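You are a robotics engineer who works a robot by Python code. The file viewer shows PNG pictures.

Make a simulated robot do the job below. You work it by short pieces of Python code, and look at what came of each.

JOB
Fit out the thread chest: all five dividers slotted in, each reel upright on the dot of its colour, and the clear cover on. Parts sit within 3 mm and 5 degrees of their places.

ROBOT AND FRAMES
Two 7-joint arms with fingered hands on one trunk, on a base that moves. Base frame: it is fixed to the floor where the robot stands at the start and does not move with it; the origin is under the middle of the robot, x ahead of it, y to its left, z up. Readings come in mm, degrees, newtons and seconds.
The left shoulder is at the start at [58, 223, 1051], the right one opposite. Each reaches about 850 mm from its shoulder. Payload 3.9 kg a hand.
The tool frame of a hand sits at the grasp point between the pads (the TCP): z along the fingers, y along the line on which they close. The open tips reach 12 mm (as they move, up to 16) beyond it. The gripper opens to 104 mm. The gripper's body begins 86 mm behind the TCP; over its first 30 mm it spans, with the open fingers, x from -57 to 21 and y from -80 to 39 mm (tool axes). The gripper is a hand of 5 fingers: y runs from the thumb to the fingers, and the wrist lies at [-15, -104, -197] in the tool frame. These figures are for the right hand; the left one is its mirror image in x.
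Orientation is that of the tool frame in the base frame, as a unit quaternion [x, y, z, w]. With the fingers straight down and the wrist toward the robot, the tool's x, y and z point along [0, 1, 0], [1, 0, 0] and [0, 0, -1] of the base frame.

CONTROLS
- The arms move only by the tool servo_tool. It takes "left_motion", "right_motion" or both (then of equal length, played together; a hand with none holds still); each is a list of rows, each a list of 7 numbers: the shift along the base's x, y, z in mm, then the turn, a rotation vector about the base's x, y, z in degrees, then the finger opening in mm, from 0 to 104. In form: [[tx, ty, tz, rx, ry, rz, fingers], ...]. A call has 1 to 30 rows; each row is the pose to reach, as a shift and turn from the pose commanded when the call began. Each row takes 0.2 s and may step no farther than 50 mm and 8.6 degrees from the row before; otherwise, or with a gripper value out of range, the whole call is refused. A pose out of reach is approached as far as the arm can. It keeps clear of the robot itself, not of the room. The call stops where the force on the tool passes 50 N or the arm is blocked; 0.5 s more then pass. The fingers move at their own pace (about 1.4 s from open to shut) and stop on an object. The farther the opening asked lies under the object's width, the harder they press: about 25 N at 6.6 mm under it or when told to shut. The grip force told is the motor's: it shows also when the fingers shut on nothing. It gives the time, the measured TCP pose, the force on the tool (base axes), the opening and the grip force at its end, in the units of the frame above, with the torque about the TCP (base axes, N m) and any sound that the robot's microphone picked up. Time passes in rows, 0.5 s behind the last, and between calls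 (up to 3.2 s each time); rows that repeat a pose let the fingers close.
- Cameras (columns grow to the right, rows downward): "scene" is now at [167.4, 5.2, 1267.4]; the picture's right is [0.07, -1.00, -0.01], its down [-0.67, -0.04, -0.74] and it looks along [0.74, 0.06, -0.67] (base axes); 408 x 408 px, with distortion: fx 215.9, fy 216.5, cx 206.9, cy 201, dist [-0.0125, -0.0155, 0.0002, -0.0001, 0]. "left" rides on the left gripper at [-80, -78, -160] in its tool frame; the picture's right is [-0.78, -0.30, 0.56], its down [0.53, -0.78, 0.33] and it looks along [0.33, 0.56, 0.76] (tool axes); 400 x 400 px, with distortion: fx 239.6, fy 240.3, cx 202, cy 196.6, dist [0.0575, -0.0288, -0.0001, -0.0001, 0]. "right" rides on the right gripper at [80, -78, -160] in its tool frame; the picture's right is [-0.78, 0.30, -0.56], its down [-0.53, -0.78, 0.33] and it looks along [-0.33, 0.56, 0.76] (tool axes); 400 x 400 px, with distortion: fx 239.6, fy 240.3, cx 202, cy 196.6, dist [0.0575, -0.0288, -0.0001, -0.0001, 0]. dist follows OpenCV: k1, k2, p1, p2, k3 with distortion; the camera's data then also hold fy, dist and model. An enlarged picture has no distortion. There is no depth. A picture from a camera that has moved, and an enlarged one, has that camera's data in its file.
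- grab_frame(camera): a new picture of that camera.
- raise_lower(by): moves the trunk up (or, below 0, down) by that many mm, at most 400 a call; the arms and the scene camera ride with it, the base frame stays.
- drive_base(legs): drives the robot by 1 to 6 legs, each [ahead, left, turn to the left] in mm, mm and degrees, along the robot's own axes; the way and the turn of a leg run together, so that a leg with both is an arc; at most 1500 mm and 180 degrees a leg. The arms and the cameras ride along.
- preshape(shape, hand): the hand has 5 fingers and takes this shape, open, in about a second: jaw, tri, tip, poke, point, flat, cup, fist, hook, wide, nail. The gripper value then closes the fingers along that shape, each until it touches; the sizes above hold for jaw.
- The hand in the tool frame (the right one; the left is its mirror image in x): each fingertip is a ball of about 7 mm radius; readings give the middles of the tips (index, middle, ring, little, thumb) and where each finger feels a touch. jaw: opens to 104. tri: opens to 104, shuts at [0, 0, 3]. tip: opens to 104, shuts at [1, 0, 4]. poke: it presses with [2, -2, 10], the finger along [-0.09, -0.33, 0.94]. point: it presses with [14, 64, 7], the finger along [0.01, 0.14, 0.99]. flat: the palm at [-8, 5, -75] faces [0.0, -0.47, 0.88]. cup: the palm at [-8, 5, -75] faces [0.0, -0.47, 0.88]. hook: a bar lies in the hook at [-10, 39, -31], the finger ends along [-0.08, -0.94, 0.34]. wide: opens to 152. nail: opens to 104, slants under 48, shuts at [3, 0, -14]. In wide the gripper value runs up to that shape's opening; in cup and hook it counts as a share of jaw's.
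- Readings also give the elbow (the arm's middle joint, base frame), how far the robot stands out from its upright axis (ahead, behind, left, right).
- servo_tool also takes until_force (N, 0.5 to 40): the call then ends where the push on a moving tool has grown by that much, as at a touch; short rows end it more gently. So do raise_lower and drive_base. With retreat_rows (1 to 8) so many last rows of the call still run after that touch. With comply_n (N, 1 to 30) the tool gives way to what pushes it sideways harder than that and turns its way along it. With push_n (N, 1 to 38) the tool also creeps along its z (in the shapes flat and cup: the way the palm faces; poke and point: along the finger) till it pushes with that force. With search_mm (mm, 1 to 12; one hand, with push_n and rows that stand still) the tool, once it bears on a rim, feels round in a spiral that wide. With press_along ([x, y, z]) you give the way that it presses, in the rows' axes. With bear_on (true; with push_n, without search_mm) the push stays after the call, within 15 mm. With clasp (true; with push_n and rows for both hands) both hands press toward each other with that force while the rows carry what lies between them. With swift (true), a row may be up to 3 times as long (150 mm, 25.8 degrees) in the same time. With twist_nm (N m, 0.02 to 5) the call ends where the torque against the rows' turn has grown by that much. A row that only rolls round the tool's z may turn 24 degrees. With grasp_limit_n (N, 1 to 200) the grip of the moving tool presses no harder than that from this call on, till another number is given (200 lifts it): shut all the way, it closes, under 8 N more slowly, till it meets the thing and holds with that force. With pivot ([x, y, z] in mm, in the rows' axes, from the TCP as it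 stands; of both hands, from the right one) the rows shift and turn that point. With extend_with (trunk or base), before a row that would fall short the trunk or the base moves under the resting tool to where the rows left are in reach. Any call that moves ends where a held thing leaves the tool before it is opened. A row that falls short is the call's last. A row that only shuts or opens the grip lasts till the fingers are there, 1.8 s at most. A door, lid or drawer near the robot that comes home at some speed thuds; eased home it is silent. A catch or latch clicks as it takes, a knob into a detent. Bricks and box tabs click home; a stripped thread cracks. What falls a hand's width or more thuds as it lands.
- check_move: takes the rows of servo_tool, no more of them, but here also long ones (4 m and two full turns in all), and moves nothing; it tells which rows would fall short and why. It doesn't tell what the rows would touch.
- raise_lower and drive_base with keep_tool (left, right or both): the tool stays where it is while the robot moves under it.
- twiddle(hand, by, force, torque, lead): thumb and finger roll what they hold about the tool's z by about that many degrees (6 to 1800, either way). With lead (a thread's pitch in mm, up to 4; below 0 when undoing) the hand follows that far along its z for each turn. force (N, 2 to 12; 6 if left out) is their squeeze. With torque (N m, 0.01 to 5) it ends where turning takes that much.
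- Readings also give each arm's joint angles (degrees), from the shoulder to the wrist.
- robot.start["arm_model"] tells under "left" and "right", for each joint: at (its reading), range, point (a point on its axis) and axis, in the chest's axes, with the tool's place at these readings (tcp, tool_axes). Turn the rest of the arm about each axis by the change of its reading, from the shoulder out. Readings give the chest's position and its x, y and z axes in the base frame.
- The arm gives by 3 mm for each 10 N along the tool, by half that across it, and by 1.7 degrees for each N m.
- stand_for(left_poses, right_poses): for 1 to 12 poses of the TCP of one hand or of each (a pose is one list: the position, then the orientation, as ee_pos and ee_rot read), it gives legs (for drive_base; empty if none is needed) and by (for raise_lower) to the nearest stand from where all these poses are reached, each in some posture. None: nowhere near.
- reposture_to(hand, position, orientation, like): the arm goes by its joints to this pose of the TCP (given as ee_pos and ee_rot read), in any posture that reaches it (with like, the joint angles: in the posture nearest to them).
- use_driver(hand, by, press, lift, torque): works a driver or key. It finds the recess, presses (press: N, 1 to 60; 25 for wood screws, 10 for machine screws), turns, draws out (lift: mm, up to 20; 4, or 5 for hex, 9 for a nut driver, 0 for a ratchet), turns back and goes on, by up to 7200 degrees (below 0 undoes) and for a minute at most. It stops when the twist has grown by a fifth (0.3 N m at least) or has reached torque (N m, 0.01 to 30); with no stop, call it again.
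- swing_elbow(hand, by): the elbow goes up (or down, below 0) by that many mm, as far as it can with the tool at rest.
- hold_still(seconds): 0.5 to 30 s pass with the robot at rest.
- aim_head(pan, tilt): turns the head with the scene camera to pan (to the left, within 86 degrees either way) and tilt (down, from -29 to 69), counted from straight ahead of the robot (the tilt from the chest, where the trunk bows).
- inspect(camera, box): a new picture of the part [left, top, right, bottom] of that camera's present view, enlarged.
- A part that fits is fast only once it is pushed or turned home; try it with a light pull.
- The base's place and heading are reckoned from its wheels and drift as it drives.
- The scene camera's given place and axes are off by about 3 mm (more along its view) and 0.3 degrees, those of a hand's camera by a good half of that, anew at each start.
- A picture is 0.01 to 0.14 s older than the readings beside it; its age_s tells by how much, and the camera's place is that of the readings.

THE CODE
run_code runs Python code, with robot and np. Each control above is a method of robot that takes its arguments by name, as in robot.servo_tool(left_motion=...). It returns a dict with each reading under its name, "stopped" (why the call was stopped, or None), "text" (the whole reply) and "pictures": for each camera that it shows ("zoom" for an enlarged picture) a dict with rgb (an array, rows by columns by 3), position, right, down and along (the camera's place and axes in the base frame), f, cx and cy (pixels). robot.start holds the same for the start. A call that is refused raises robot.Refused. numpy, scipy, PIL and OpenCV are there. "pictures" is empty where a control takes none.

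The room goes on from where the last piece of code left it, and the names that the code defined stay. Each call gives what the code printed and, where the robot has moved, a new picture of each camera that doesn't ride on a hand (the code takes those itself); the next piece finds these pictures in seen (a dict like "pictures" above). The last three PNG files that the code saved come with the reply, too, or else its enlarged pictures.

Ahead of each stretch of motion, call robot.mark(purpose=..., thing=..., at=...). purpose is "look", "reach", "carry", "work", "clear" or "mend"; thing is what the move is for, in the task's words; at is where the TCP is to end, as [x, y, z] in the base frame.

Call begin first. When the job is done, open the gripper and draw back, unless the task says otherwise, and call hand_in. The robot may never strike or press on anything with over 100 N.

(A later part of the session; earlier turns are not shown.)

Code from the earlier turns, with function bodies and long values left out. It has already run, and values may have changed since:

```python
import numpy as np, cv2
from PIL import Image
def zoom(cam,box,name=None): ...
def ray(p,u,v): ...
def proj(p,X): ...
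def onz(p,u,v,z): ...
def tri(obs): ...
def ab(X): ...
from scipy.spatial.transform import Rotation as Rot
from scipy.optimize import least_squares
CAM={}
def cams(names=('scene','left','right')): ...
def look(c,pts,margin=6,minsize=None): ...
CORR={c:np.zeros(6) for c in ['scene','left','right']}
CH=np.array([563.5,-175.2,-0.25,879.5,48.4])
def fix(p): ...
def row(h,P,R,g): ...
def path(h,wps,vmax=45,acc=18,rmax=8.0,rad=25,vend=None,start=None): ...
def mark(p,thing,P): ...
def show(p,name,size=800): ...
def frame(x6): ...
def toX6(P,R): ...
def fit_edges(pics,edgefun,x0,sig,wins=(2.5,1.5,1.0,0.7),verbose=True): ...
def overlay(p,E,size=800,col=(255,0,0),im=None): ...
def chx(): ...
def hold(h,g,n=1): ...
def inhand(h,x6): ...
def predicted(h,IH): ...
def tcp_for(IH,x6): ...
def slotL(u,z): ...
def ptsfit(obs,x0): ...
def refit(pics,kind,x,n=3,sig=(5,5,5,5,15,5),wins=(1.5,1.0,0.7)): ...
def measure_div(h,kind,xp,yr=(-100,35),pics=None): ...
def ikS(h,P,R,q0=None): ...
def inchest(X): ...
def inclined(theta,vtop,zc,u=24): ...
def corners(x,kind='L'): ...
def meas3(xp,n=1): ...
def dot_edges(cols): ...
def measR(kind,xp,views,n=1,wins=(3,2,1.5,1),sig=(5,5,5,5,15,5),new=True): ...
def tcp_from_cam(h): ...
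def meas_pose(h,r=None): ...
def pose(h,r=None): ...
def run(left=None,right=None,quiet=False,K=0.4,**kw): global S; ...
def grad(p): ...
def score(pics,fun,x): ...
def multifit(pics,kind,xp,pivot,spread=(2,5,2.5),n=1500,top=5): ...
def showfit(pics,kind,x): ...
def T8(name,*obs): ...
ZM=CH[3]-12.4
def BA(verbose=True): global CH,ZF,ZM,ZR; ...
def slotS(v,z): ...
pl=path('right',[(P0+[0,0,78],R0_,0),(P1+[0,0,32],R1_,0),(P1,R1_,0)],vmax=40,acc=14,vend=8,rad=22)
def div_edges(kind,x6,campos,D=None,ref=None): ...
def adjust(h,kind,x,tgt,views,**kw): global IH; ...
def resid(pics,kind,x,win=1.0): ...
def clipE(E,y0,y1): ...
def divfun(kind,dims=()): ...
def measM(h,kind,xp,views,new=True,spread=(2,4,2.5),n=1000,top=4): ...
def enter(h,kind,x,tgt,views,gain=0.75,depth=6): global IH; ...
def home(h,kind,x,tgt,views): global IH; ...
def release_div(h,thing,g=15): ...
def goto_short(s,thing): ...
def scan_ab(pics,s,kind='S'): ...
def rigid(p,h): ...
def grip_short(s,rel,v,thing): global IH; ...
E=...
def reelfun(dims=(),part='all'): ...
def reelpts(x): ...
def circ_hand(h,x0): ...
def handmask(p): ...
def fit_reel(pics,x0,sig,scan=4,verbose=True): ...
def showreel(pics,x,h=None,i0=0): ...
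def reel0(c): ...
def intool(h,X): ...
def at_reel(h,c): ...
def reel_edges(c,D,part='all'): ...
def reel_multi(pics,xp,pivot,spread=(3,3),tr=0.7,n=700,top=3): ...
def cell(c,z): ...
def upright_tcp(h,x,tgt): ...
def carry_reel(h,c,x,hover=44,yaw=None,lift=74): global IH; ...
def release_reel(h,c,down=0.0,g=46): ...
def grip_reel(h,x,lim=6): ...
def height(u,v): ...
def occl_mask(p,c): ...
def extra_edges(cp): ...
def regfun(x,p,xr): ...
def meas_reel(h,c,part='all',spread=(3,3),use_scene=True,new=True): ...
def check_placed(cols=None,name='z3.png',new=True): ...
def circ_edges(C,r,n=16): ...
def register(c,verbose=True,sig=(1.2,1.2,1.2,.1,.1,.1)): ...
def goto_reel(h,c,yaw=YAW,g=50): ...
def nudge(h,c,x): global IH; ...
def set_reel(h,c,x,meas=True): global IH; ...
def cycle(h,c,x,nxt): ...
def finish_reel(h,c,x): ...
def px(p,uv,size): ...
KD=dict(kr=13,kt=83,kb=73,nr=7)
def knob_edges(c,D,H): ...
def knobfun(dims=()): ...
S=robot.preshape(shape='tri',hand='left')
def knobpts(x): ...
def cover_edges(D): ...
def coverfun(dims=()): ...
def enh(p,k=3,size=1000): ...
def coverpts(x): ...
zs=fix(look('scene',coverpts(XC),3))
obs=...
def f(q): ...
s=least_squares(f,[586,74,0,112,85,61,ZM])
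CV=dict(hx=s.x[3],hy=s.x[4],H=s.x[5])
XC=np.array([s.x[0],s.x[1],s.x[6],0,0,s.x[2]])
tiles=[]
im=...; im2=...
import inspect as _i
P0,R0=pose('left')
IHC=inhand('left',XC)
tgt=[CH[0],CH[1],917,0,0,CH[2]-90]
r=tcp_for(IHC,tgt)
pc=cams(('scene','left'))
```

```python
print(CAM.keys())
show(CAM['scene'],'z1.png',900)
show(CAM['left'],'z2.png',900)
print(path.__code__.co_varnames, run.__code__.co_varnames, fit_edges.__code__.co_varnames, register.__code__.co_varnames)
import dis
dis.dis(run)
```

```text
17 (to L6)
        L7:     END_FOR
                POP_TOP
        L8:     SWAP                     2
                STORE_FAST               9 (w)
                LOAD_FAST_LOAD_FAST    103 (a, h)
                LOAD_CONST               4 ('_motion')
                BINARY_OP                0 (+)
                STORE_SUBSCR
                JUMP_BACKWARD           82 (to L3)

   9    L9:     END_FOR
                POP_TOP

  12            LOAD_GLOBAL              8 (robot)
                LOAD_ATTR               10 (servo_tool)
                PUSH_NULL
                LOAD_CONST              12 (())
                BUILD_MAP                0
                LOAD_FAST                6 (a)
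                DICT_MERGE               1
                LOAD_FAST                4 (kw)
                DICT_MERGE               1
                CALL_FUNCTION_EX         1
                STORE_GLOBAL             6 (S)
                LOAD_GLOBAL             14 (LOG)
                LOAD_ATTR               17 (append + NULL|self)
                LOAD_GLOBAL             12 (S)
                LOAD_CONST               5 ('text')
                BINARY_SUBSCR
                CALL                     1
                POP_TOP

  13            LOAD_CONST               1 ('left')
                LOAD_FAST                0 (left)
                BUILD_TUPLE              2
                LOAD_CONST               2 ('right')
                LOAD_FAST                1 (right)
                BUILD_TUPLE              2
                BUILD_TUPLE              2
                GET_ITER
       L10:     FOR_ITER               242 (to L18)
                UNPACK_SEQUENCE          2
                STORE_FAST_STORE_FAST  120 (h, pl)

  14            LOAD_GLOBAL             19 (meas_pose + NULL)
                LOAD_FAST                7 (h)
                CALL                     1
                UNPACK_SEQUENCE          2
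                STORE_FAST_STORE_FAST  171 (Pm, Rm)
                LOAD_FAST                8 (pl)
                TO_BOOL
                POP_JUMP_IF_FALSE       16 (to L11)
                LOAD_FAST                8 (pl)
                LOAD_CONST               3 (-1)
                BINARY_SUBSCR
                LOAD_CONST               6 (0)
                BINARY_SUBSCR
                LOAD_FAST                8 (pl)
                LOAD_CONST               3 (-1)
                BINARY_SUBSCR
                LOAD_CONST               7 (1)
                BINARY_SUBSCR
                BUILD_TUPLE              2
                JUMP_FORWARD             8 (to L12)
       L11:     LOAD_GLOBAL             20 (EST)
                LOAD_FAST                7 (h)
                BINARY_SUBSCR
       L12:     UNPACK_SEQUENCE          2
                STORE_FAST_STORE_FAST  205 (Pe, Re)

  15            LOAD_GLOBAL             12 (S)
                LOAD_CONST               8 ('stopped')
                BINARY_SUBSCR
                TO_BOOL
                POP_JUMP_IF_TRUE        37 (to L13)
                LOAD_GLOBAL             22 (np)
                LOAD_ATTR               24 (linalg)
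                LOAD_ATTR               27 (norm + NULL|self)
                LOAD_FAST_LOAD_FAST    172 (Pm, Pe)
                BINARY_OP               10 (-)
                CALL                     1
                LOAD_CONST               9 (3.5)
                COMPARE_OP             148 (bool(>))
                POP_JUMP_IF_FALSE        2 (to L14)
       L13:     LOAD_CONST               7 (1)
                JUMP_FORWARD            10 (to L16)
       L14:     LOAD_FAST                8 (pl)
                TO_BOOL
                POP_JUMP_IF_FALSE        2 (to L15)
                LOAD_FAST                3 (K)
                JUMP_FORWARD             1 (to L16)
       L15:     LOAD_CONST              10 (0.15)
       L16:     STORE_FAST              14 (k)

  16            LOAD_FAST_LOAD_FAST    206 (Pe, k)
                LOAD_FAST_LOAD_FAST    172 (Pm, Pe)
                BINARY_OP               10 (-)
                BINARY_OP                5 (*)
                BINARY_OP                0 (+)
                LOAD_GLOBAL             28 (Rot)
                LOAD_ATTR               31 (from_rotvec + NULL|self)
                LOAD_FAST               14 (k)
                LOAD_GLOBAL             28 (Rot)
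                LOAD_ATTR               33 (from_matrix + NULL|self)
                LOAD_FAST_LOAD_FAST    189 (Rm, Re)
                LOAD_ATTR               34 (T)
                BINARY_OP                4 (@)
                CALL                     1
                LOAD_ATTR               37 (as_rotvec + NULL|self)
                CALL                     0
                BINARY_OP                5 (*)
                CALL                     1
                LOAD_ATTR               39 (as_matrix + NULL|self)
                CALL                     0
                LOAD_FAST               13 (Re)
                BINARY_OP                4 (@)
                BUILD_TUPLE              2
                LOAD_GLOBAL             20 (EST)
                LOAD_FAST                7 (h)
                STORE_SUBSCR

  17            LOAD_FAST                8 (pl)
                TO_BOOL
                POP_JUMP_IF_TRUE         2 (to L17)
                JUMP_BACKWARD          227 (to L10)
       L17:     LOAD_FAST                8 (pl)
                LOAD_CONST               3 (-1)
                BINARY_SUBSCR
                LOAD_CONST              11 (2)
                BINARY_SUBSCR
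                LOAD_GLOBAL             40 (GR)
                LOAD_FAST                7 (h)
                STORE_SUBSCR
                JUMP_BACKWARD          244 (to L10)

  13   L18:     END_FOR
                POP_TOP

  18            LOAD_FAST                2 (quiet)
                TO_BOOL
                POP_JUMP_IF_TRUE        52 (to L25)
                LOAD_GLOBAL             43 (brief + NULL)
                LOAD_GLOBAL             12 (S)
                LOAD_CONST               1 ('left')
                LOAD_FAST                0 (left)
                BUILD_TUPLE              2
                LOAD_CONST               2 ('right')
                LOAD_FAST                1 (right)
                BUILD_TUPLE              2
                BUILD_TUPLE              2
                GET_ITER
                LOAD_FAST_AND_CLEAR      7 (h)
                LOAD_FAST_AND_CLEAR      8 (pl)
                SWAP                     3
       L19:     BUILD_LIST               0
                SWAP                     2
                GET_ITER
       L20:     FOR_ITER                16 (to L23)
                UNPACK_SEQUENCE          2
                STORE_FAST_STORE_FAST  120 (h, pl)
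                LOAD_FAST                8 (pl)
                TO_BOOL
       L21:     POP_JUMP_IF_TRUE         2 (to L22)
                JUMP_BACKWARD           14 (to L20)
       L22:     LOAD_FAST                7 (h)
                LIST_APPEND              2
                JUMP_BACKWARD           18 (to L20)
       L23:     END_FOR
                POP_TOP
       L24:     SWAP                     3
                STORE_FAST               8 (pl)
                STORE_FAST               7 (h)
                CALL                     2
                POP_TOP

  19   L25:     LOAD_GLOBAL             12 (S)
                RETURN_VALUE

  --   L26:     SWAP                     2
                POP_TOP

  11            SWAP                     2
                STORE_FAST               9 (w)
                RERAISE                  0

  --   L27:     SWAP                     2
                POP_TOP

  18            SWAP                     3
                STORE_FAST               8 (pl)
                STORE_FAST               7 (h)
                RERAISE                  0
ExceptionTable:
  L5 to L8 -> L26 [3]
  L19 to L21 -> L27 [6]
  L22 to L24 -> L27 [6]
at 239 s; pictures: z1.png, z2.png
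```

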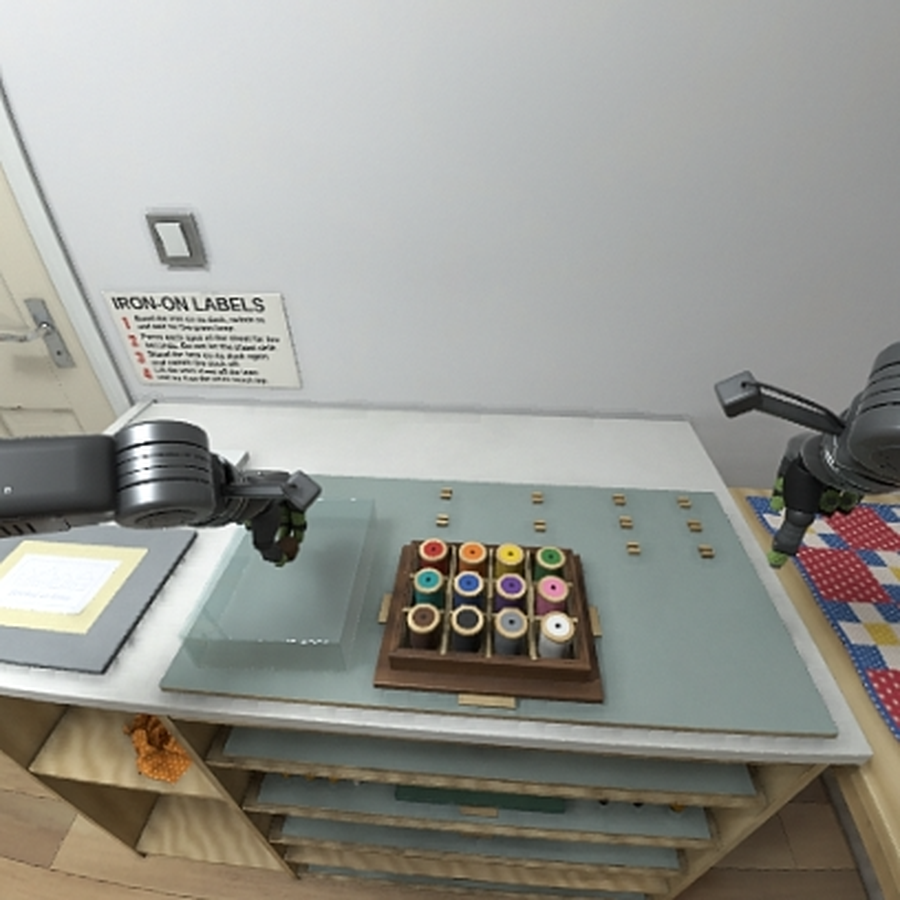

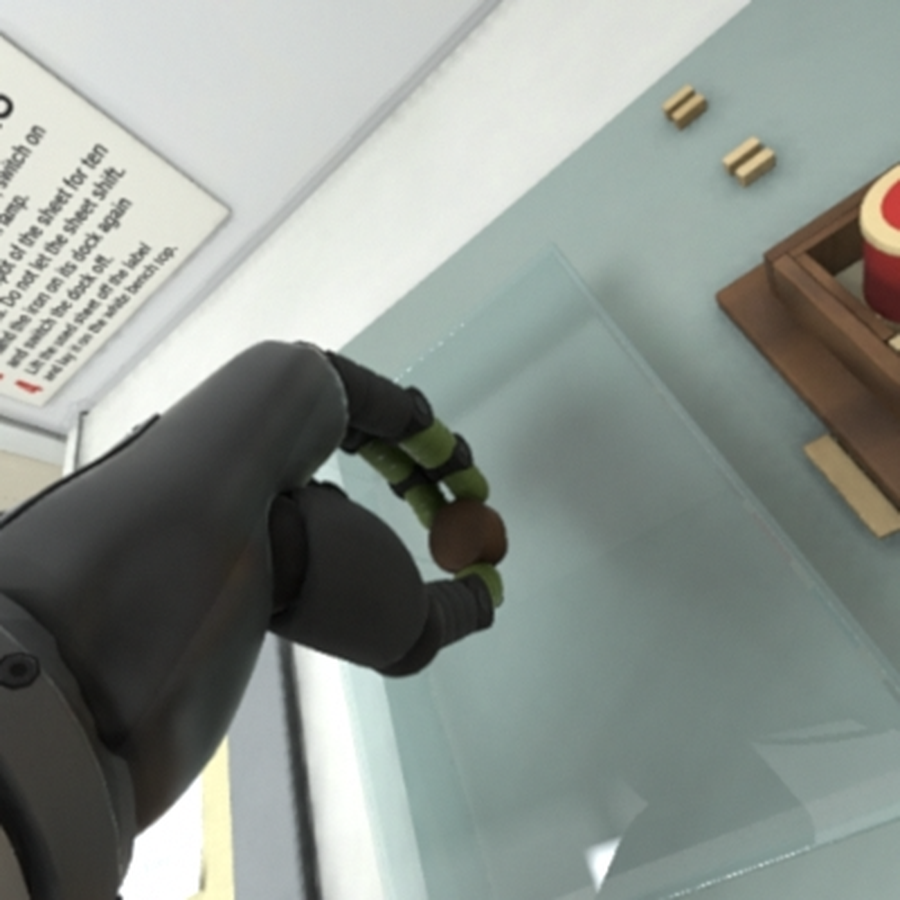

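```python
P0,R0=pose('left')
Pt,Rt=tcp_for(IHC,[CH[0],CH[1],952,0,0,CH[2]-90])
Pl,Rl=tcp_for(IHC,[CH[0],CH[1],881,0,0,CH[2]-90])
Pu=P0+[0,0,80]
rows=[row('left',Pu,R0,12),row('left',Pt,Rt,12),row('left',Pl,Rl,12)]
print(rows[0])
def conv(h,wps):
    P0,R0=pose(h)
    return [list(map(float,np.r_[P-P0,np.degrees(Rot.from_matrix(R@R0.T).as_rotvec()),g])) for P,R,g in wps]
c=robot.check_move(left_motion=conv('left',[(Pu,R0,12),(Pt,Rt,12),(Pl,Rl,12)]))
print(c['text'])
```

```text
[0.0, 0.0, 80.00000000000011, 0.0, 0.0, 0.0, 12.0]
every row is in reach
left fingertips at the last pose, as now bent (base frame): [[585.0, -2.0, 957.0], [602.0, 3.0, 958.0], [611.0, 31.0, 1022.0], [621.0, 35.0, 1027.0], [584.0, 34.0, 959.0]]
at 239 s; pictures: scene
```

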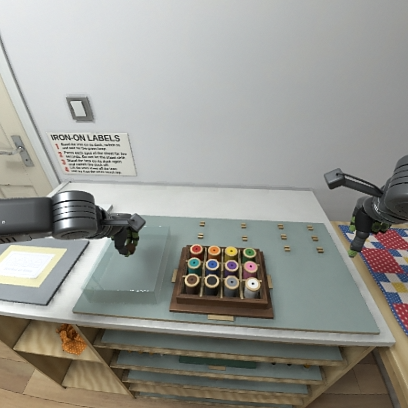

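```python
mark('carry','clear cover',Pl)
rows=[(P0+[0,0,z],R0,12) for z in (2,7,16,30,46,62,74,80)]
run(left=rows)
print(S['text'])
cams(('scene','left'))
show(CAM['scene'],'z1.png',900)
show(CAM['left'],'z2.png',900)
```

```text
t 241.6 stopped: None
left ab [ 584.23   72.94 1032.5 ] rot [  0.16   0.17 -18.41] F [-0.28  0.1  -3.1 ] w 20.6 gf 14.2 q [ 127.   57. -118.  117.   73.  -64.   64.] elb [ 285.  318. 1257.]
  | left_touch: [[-7.1, 13.1, 3.9], [7.5, 13.5, 4.0], -, -, [-0.8, -11.9, 3.1]]
  | left joints allow a turn about the tool's z of: [200.0, -140.0]
clock: 241.6
left_ee_pos: [530.0, 256.4, 1032.5]
left_ee_rot: [0.58, 0.815, 0.001, -0.001]
left_wrist_force: [-0.3, 0.0, -3.1]
left_ft_torque: [0.02, -0.02, 0.0]
left_gripper_width: 20.6
left_grip_force: 14.2
left_shape: tri
left_fingertips: [[-8.8, 18.4, 4.3], [8.7, 17.3, 2.6], [25.0, -4.5, -64.5], [36.7, -6.2, -71.0], [-0.2, -16.3, 1.5]]
left_touch: [[-7.1, 13.1, 3.9], [7.5, 13.5, 4.0], -, -, [-0.8, -11.9, 3.1]]
left_joint angles: [127.2, 57.4, -118.2, 117.2, 73.4, -64.1, 63.8]
left_elbow: [167.6, 392.8, 1257.2]
right_ee_pos: [688.0, -253.0, 1038.8]
right_ee_rot: [0.745, 0.667, 0.0, -0.001]
right_wrist_force: [0.9, 0.6, -0.8]
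right_ft_torque: [0.0, -0.03, -0.01]
right_gripper_width: 71.4
right_grip_force: 0.2
right_shape: tip
right_fingertips: [[-0.3, 41.9, 3.8], [-8.4, -4.2, -46.7], [-24.7, -6.6, -56.0], [-35.8, -8.0, -62.1], [-0.3, -42.4, 2.4]]
right_joint angles: [128.7, 59.5, -117.7, 119.7, -109.8, 80.3, -94.5]
right_elbow: [479.7, -541.4, 1257.1]
left joints allow a turn about the tool's z of: [200.0, -140.0]
trunk travel left (down, up): [-274.0, 118.0]
robot x, y, heading: [154.0, -129.5, 19.1]
stands out: [541.0, 381.0, 565.0, 571.0]
chest position: [137.7, -135.5, 1160.5]
chest axes: [[0.9435, 0.3274, -0.0513], [-0.3278, 0.9447, 0.0], [0.0484, 0.0169, 0.9987]]
head pan, tilt: [4.1, 32.7]
at 242 s; pictures: scene, z1.png, z2.png
```

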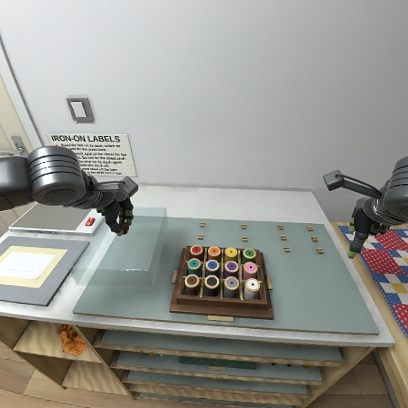

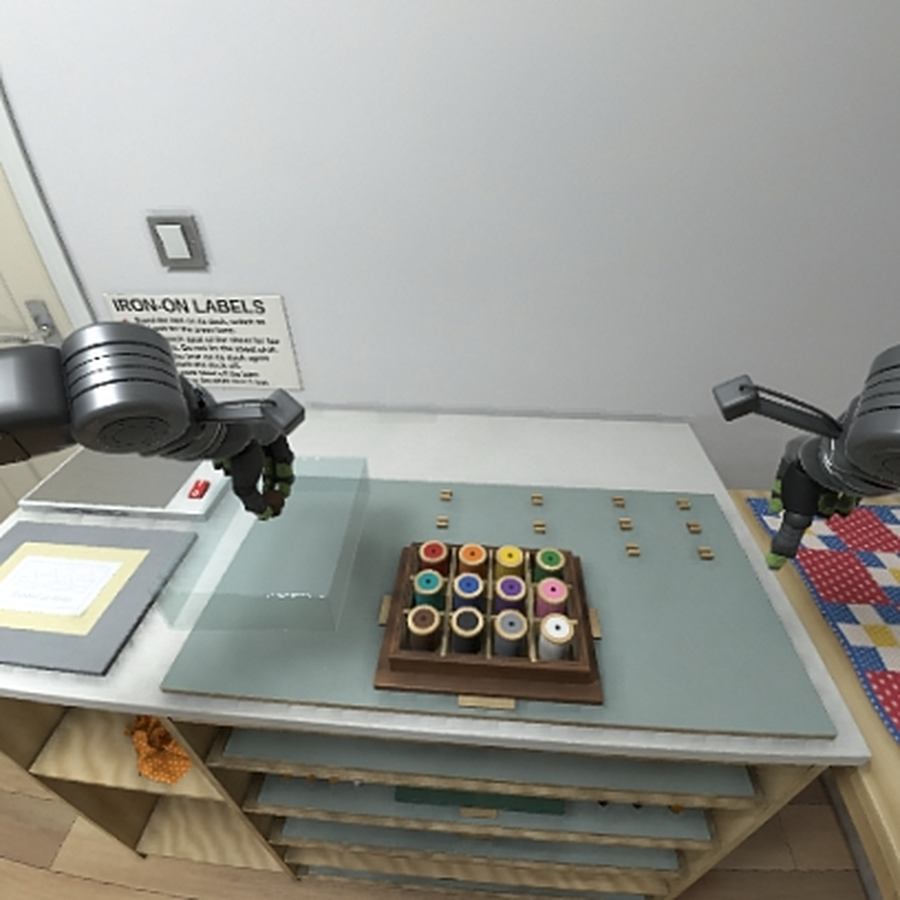

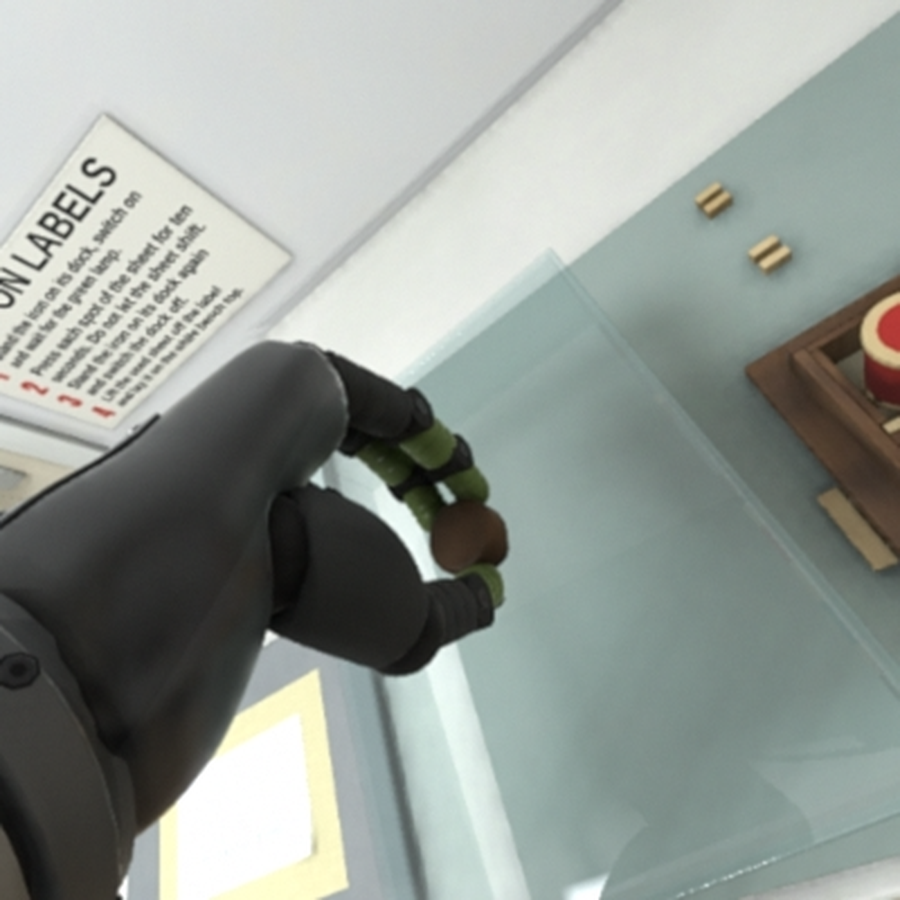

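```python
xp=predicted('left',IHC); print(xp)
pts=coverpts(xp)
pz=look('scene',pts,8)
print(pz['rgb'].shape)
E=coverfun()(xp)
print(type(E),len(E),E[0])
im=enh(pz,3,1000)
print(type(im))
im2=overlay(pz,E,1000,(255,0,0),im.copy())
print(type(im2))
im.save('z1.png'); im2.save('z2.png')
pl=CAM['left']
overlay(pl,E,1000).save('z3.png')
```

```text
[586.39  71.65 952.69   0.08   0.05   2.88]
(408, 408, 3)
Traceback (most recent call last):
  File "code108", line 5, in <module>
    E=coverfun()(xp)
TypeError: coverfun.<locals>.f() missing 2 required positional arguments: 'p' and 'xr'
at 242 s; pictures: 1564_zoom.png
```

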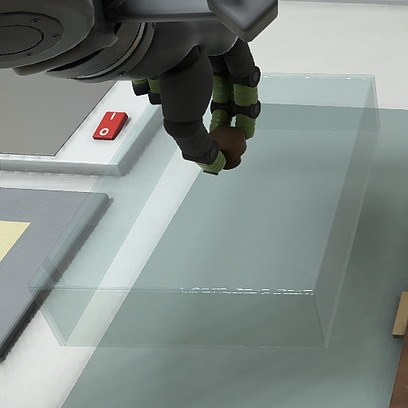

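```python
E=coverfun()(xp,pz,xp)
print(type(E),len(E),E[0])
im=enh(pz,3,1000)
print(type(im))
im2=overlay(pz,E,1000,(255,0,0),im.copy())
print(type(im2))
im.save('z1.png'); im2.save('z2.png')
pl=CAM['left']
overlay(pl,coverfun()(xp,pl,xp),1000).save('z3.png')
print(pz.keys())
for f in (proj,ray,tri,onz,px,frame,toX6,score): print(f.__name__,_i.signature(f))
```

```text
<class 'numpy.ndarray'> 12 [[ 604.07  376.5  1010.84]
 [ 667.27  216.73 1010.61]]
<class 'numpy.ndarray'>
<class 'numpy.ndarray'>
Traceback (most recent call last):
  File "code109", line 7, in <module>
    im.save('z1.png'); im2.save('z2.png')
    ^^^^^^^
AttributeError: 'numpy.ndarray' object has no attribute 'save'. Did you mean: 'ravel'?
at 242 s; pictures: none, as the robot has not moved
```

```python
from PIL import Image
def sv(a,n): Image.fromarray(np.ascontiguousarray(a).astype(np.uint8)).save(n)
sv(im,'z1.png'); sv(im2,'z2.png')
pl=CAM['left']
sv(overlay(pl,coverfun()(xp,pl,xp),1000),'z3.png')
print(pz.keys())
```

```text
dict_keys(['position', 'right', 'down', 'along', 'f', 'cx', 'cy', 'age_s', 'rgb', 'cam'])
at 242 s; pictures: z1.png, z2.png, z3.png
```

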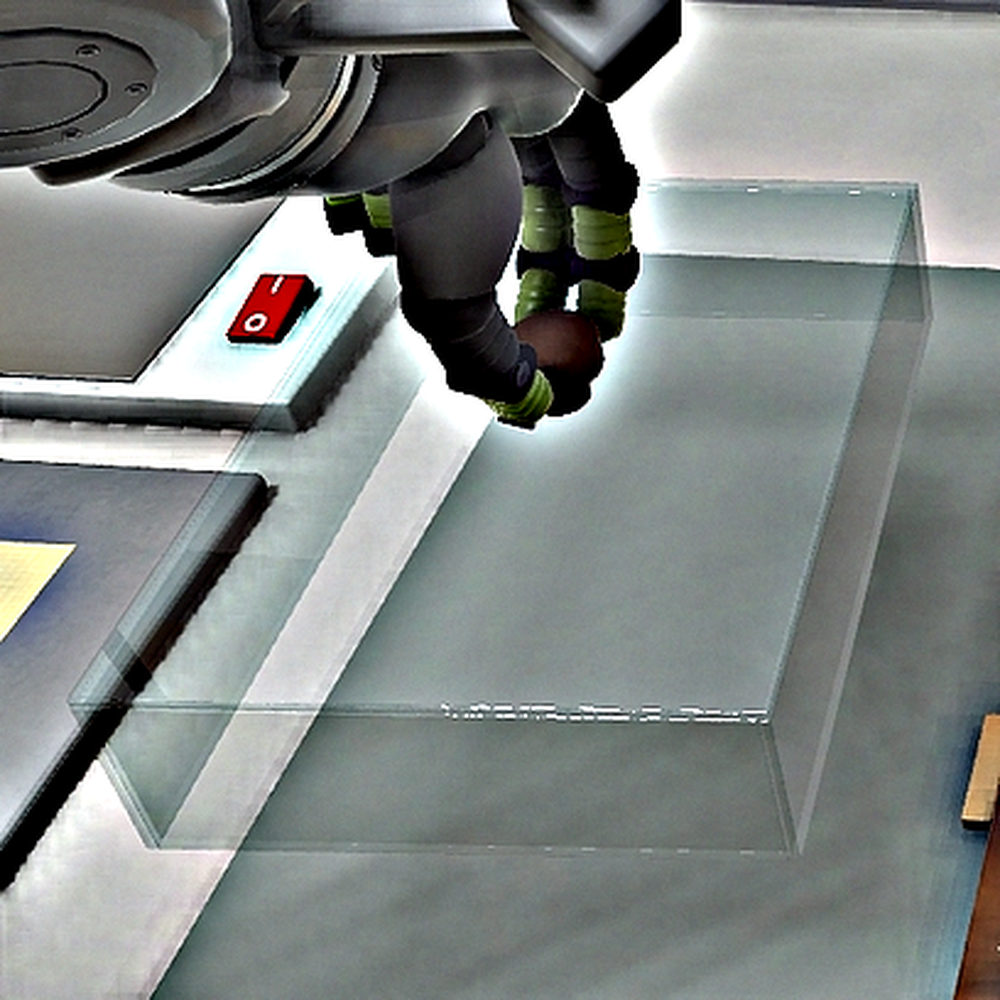

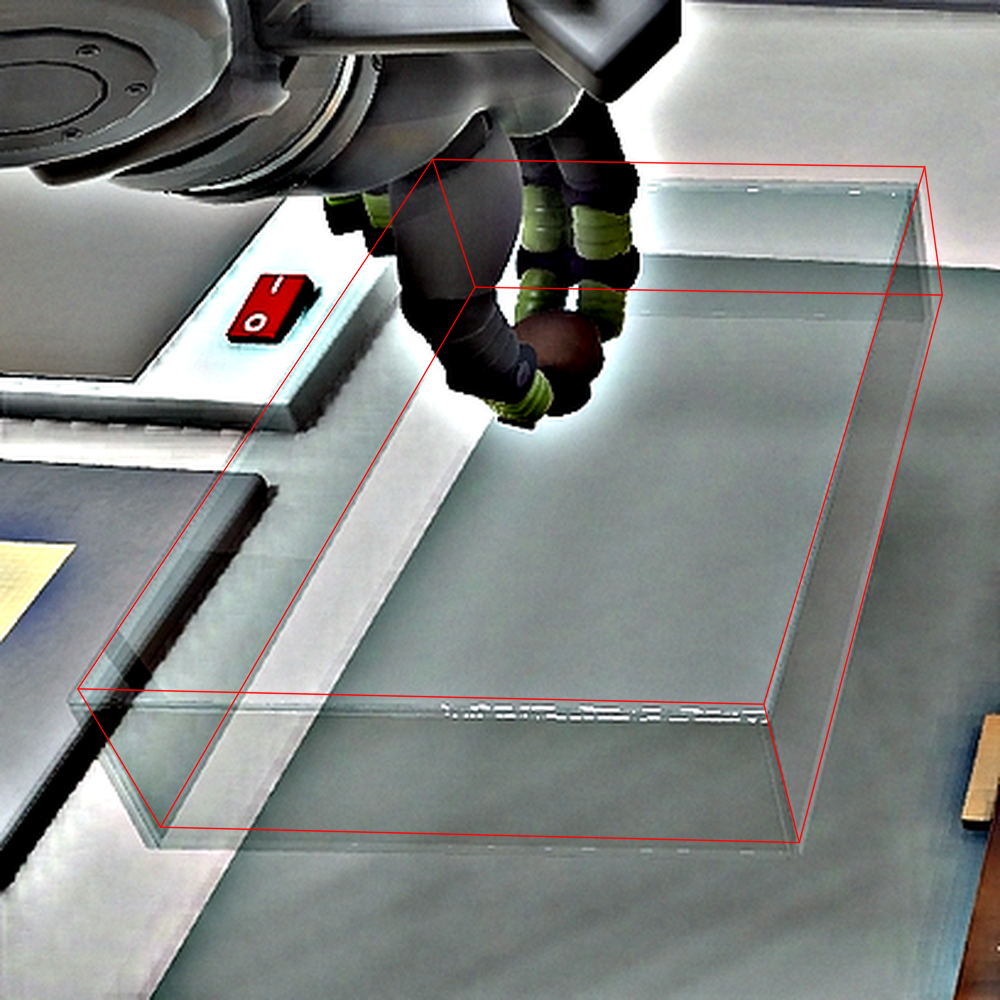

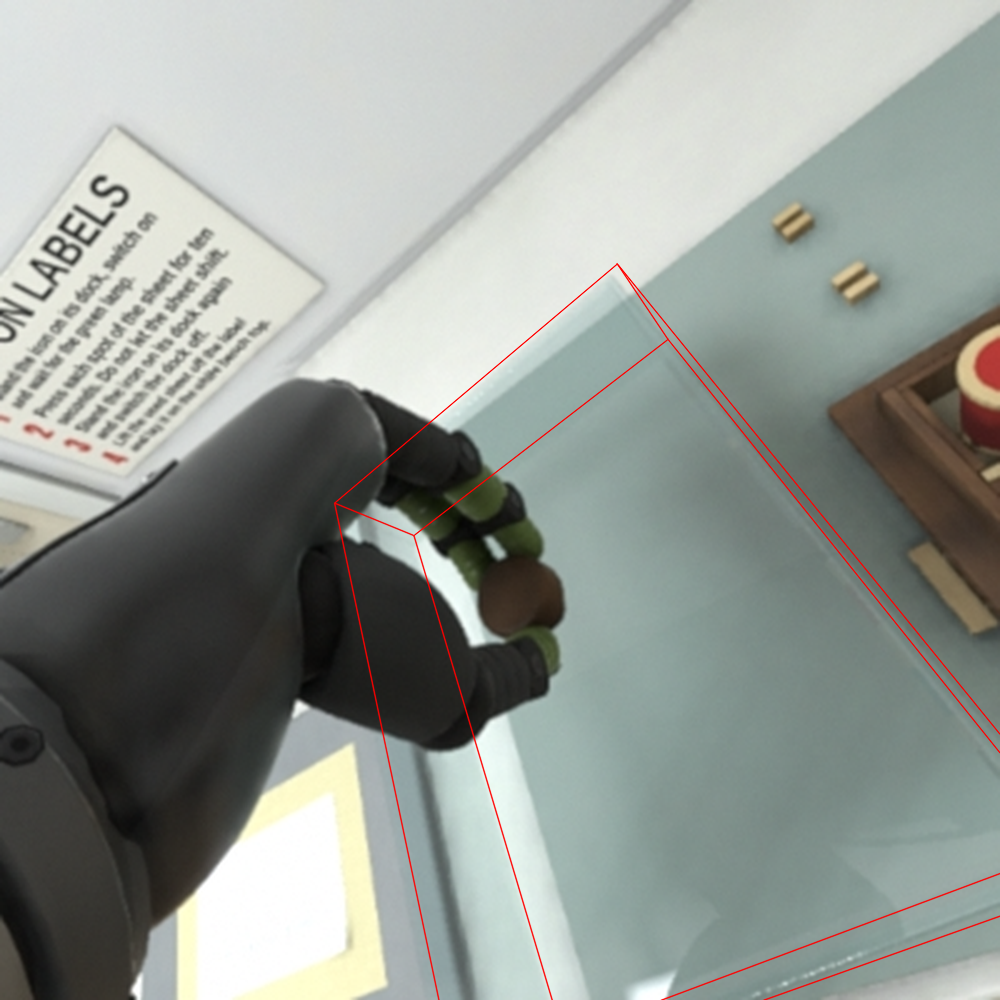

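```python
from scipy.optimize import least_squares
fs=register('scene')
pzr=fs(pz)
def cpt(x,sx,sy,top,D=None):
    D=D or CV
    P,R=frame(x)
    return P+R@np.array([sx*D['hx'],sy*D['hy'],D['H'] if top else 0.])
print(frame(xp))
print(px(pzr,np.array([100.,100.]),1000), px(pzr,np.array([0.,0.]),1000))
def topx(p,X,size):
    uv=np.array(proj(p,np.atleast_2d(X)))
    n=p['rgb'].shape[1]
    return (uv+0.5)*size/n-0.5
obs=[((-1,1,1),(69,703)),((-1,-1,1),(771,722)),((1,-1,1),(918,183)),((-1,1,0),(157,849)),((-1,-1,0),(799,856)),((1,-1,0),(932,320))]
for k,uv in obs: print(k,uv,topx(pzr,cpt(xp,*k),1000))
def res(x,D=None): return np.concatenate([(topx(pzr,cpt(x,*k,D),1000).ravel()-uv) for k,uv in obs])
r=least_squares(res,xp); print(r.x,r.fun)
def res2(y): return res(y[:6],{'hx':y[6],'hy':86.,'H':y[7]})
r=least_squares(res2,np.r_[xp,111,58]); print(r.x,r.fun)
```

```text
reg scene [ 0.46  0.13 -0.91 -0.07  0.05 -0.02]
(array([532.46, 255.87, 952.69]), array([[ 0.93, -0.37,  0.  ],
       [ 0.37,  0.93, -0.  ],
       [-0.  ,  0.  ,  1.  ]]))
[40.5 40.5] [-0.3 -0.3]
(-1, 1, 1) (69, 703) [[ 75.92 704.26]]
(-1, -1, 1) (771, 722) [[763.05 717.75]]
(1, -1, 1) (918, 183) [[923.18 175.75]]
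(-1, 1, 0) (157, 849) [[159.33 841.69]]
(-1, -1, 0) (799, 856) [[799.04 855.43]]
(1, -1, 0) (932, 320) [[941.21 303.63]]
[584.77  73.3  950.88   1.14   1.08   3.81] [ 4.78  2.98 -1.59 -3.69  0.25  3.68 -5.28 -1.51  0.92  3.01  1.03 -4.89]
[581.29  72.04 953.33   1.16  -0.56   3.51 106.95  60.77] [ 1.42  1.04 -2.   -2.68 -2.07  1.6  -1.5  -2.7   3.37  4.67  0.49 -1.98]
at 242 s; pictures: 1566_zoom.png, 1567_zoom.png, 1568_zoom.png
```

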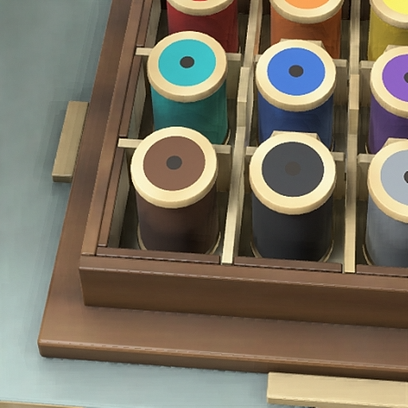

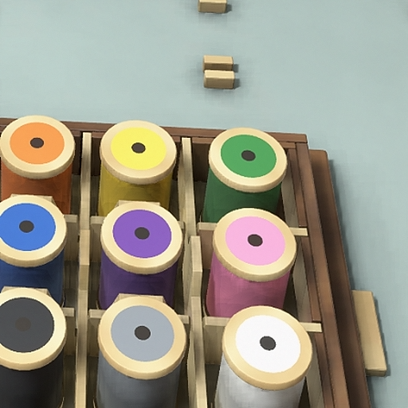

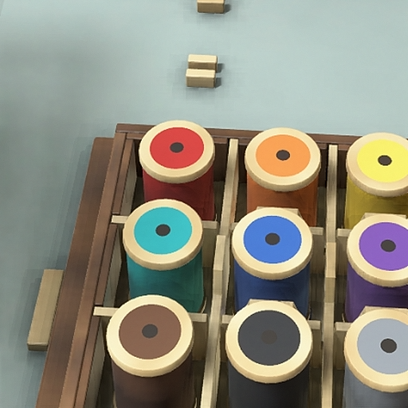

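```python
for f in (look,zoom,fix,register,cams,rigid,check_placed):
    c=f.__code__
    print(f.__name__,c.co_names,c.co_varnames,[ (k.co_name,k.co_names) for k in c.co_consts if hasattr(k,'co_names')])
dis.dis(fix)
dis.dis(look)
```

```text
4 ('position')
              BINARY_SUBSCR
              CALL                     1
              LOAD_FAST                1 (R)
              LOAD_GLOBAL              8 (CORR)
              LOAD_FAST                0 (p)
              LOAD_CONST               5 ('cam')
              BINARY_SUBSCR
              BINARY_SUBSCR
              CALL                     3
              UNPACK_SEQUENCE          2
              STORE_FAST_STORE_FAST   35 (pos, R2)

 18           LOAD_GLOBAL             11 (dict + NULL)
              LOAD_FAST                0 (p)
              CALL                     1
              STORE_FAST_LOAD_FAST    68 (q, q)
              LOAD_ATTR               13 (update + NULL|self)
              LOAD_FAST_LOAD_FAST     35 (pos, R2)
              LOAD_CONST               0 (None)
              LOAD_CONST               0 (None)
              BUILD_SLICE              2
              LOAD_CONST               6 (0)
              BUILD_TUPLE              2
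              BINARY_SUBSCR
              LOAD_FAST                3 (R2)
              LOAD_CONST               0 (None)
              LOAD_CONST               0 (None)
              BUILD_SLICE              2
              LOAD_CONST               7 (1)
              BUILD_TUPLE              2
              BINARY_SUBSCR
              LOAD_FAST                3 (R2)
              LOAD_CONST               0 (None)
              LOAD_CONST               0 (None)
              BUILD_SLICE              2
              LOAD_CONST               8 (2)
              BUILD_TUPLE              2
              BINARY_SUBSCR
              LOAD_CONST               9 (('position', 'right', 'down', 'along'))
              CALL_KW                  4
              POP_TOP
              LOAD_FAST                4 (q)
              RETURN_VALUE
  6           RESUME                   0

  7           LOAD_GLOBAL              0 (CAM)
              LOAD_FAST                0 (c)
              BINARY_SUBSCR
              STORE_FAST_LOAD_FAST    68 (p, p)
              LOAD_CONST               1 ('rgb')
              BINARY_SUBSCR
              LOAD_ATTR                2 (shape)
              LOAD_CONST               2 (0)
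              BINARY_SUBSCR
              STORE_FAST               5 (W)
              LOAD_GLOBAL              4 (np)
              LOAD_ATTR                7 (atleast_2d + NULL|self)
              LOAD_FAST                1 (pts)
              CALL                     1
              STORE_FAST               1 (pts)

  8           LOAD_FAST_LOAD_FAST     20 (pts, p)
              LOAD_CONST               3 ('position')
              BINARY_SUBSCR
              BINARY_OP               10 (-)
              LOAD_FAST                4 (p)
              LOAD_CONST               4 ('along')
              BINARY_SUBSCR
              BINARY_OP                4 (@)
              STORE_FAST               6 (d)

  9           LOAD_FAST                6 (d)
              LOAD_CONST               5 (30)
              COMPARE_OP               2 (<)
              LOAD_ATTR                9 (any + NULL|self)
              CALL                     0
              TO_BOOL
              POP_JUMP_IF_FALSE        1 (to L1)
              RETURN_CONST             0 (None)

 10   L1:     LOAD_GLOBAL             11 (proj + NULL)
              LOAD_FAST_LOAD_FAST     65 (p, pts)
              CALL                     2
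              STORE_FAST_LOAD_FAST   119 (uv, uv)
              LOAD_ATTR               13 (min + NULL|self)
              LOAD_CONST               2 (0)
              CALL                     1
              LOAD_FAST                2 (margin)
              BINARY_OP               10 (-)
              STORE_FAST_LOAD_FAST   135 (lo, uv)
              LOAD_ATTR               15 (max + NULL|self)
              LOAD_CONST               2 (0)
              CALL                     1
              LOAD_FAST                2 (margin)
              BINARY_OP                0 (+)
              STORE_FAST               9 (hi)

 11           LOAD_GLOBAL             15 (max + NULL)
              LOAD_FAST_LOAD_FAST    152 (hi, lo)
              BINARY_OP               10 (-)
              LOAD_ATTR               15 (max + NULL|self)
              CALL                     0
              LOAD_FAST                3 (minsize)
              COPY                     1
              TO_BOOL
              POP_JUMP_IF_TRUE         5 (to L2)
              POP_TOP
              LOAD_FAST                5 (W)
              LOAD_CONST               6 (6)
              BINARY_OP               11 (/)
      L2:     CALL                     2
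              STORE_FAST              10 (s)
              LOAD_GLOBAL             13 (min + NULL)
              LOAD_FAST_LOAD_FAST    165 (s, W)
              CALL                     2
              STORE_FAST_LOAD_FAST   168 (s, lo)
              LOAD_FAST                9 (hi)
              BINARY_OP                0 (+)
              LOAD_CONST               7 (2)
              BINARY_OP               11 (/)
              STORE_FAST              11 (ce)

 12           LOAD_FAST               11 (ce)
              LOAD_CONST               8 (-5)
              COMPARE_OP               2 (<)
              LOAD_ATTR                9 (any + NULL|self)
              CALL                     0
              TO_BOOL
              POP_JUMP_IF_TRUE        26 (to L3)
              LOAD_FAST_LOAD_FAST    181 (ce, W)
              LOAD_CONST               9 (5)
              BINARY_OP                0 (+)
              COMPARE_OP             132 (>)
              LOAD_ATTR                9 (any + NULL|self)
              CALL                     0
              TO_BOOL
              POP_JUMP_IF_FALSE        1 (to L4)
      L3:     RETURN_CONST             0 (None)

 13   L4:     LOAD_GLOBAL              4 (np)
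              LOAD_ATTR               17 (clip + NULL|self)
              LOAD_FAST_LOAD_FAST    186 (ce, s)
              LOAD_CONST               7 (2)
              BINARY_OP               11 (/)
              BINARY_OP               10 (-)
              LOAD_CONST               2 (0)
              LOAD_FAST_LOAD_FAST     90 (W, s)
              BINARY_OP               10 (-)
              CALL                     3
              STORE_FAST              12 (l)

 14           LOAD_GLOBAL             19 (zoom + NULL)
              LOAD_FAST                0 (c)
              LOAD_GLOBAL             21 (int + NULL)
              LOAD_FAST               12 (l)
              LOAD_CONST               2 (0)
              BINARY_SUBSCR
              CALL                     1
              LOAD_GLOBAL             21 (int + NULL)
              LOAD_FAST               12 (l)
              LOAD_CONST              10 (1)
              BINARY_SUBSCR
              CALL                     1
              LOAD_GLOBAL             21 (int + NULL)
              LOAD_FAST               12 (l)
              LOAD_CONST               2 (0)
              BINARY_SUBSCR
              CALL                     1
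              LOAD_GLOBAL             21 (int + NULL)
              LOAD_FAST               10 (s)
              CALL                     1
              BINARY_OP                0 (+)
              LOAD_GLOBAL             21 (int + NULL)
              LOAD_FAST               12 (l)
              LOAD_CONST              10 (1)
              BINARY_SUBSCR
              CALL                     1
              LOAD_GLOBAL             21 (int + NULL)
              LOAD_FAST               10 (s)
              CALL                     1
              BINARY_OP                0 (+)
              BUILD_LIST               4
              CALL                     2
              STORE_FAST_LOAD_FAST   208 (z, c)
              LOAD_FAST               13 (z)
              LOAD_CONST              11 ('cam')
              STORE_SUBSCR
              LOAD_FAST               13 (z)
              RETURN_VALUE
at 242 s; pictures: none, as the robot has not moved
```

```python
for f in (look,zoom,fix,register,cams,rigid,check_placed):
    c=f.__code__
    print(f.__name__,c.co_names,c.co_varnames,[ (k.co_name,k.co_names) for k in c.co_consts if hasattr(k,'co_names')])
print(CORR)
print(pz['position'],fix(pz)['position'],pzr['position'])
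pzf=fix(pz)
for P_,nm in ((pzf,'fix'),(pzr,'reg')):
    def res2(y): 
        D={'hx':y[6],'hy':86.,'H':y[7]}
        return np.concatenate([(topx(P_,cpt(y[:6],*k,D),1000).ravel()-uv) for k,uv in obs])
    r=least_squares(res2,np.r_[xp,111,58]); print(nm,r.x,r.fun)
```

```text
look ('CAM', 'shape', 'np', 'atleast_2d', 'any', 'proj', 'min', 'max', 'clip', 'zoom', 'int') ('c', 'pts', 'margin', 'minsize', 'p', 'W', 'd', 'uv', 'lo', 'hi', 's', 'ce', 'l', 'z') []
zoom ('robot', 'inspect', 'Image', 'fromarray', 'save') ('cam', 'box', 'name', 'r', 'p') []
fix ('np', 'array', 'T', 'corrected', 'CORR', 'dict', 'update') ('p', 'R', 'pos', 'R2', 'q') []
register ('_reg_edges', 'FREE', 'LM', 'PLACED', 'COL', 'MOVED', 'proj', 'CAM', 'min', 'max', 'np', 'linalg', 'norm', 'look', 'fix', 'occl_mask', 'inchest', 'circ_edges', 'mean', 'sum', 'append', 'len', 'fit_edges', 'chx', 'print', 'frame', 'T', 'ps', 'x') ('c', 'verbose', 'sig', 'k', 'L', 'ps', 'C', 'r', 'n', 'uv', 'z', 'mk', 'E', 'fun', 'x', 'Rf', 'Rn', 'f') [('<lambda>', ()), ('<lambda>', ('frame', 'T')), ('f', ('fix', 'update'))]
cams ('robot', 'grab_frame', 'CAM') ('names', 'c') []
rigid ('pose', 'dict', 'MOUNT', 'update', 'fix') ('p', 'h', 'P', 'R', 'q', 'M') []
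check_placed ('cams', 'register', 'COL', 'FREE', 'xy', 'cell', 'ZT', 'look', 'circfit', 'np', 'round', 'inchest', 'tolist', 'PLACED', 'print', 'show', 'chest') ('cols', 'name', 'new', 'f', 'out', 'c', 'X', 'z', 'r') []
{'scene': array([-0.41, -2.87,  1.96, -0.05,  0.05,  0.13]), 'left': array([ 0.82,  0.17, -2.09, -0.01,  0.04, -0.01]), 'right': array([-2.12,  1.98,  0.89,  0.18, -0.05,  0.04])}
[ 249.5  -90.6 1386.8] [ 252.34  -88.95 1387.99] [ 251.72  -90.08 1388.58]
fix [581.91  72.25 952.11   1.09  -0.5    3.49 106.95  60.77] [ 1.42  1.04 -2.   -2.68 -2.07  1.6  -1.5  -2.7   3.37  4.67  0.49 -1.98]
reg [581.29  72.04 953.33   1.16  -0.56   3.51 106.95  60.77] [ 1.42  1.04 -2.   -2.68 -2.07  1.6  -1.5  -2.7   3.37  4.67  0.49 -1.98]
at 242 s; pictures: none, as the robot has not moved
```

```python
x1=np.array([581.9,72.2,952.1,1.1,-0.5,3.5]); D1={'hx':107,'hy':86.,'H':60.8}
keys=[k for k,_ in obs]
def corner_views(cam,x,keys,D,f,ms=None,k=2.0,sz=500):
    V=[];tiles=[]
    for kk in keys:
        z=look(cam,cpt(x,*kk,D)[None],2,minsize=ms)
        z=f(z); V.append(z)
        t=enh(z,k,sz).copy()
        uv=topx(z,cpt(x,*kk,D),sz)[0]
        cv2.circle(t,(int(round(uv[0])),int(round(uv[1]))),2,(255,0,0),-1)
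        cv2.putText(t,str(kk)+' %.0f,%.0f'%tuple(uv),(5,20),0,0.6,(255,255,0),2)
        tiles.append(t)
    return V,tiles
import cv2
V,T=corner_views('scene',x1,keys,D1,fs)
sv(np.vstack([np.hstack(T[:2]),np.hstack(T[3:5])]),'z1.png')
sv(np.hstack([T[2],T[5]]),'z2.png')
```

```text
at 242 s; pictures: z1.png, z2.png
```

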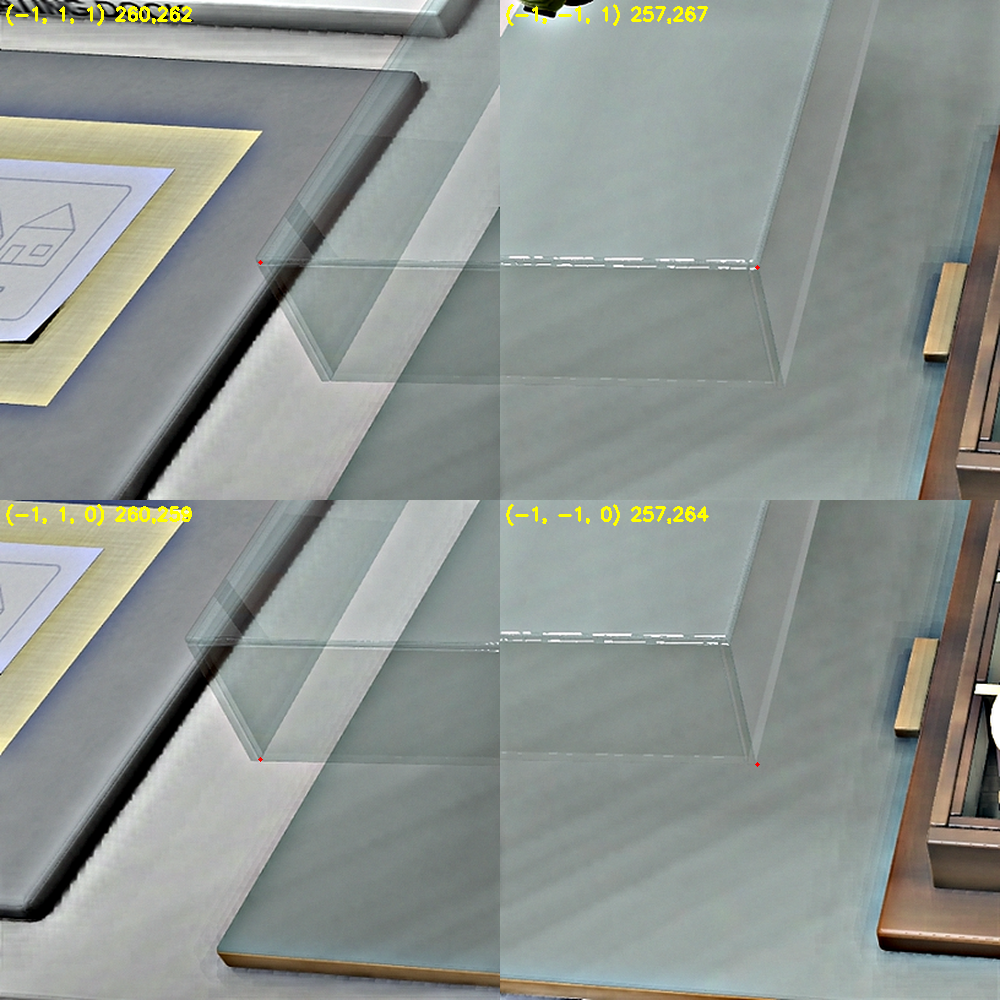

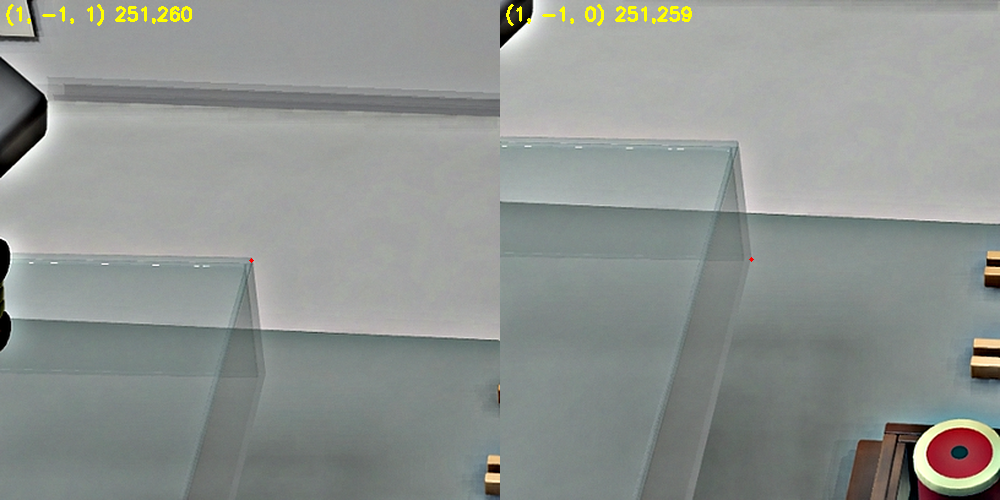

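```python
picks=[(256,258),(254,258),(251,257),(253,260),(257,266),(251,260)]
zk=fs(look('scene',knobpts(xp),4)); 
sv(cv2.resize(zk['rgb'],(900,900),interpolation=cv2.INTER_CUBIC),'z1.png')
Pn,Rn=pose('left'); KN=Pn+Rn@np.array([0,1.6,0]); print(ab(KN))
def res3(y,w=1.0):
    D={'hx':y[6],'hy':y[7],'H':y[8]}
    P,R=frame(y[:6])
    kn=P+R@np.array([0,0,80.])
    return np.concatenate([(topx(v,cpt(y[:6],*k,D),500).ravel()-uv)/1.5 for k,uv,v in zip(keys,picks,V)]+[w*(kn-KN)/np.array([1,1,2.])])
r=least_squares(res3,np.r_[xp,111,86,61]); print(r.x,r.fun)
J=r.jac; print(np.sqrt(np.diag(np.linalg.inv(J.T@J))))
zl=look('left',cpt(r.x[:6],1,-1,1)[None],2,minsize=100)
zl=rigid(zl,'left')
D2={'hx':r.x[6],'hy':r.x[7],'H':r.x[8]}
def cedges(x,D):
    E=[]
    for t in (0,1):
        c=[cpt(x,sx,sy,t,D) for sx,sy in ((1,1),(1,-1),(-1,-1),(-1,1))]
        E+=[(c[i],c[(i+1)%4]) for i in range(4)]
    E+=[(cpt(x,sx,sy,0,D),cpt(x,sx,sy,1,D)) for sx,sy in ((1,1),(1,-1),(-1,-1),(-1,1))]
    return np.array(E)
sv(overlay(zl,cedges(r.x[:6],D2),900,(255,0,0),enh(zl,2,900).copy()),'z2.png')
pl=robot.inspect(camera='left',box=[0,0,400,400])['pictures']['zoom']; pl['cam']='left'; pl=rigid(pl,'left')
sv(overlay(pl,cedges(r.x[:6],D2),1000,(255,0,0),enh(pl,2,1000).copy()),'z3.png')
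```

```text
[ 585.29   72.29 1031.97]
[583.41  73.18 950.23   0.98   1.09   3.72 109.82  86.25  62.  ] [-0.63 -0.71  0.7   0.68  0.26  0.18  0.58  1.05 -1.09 -1.23  0.08 -0.22
 -0.14 -0.45 -0.88]
[0.82 0.65 1.04 0.25 0.4  0.15 0.73 0.39 0.75]
at 242 s; pictures: z1.png, z2.png, z3.png
```

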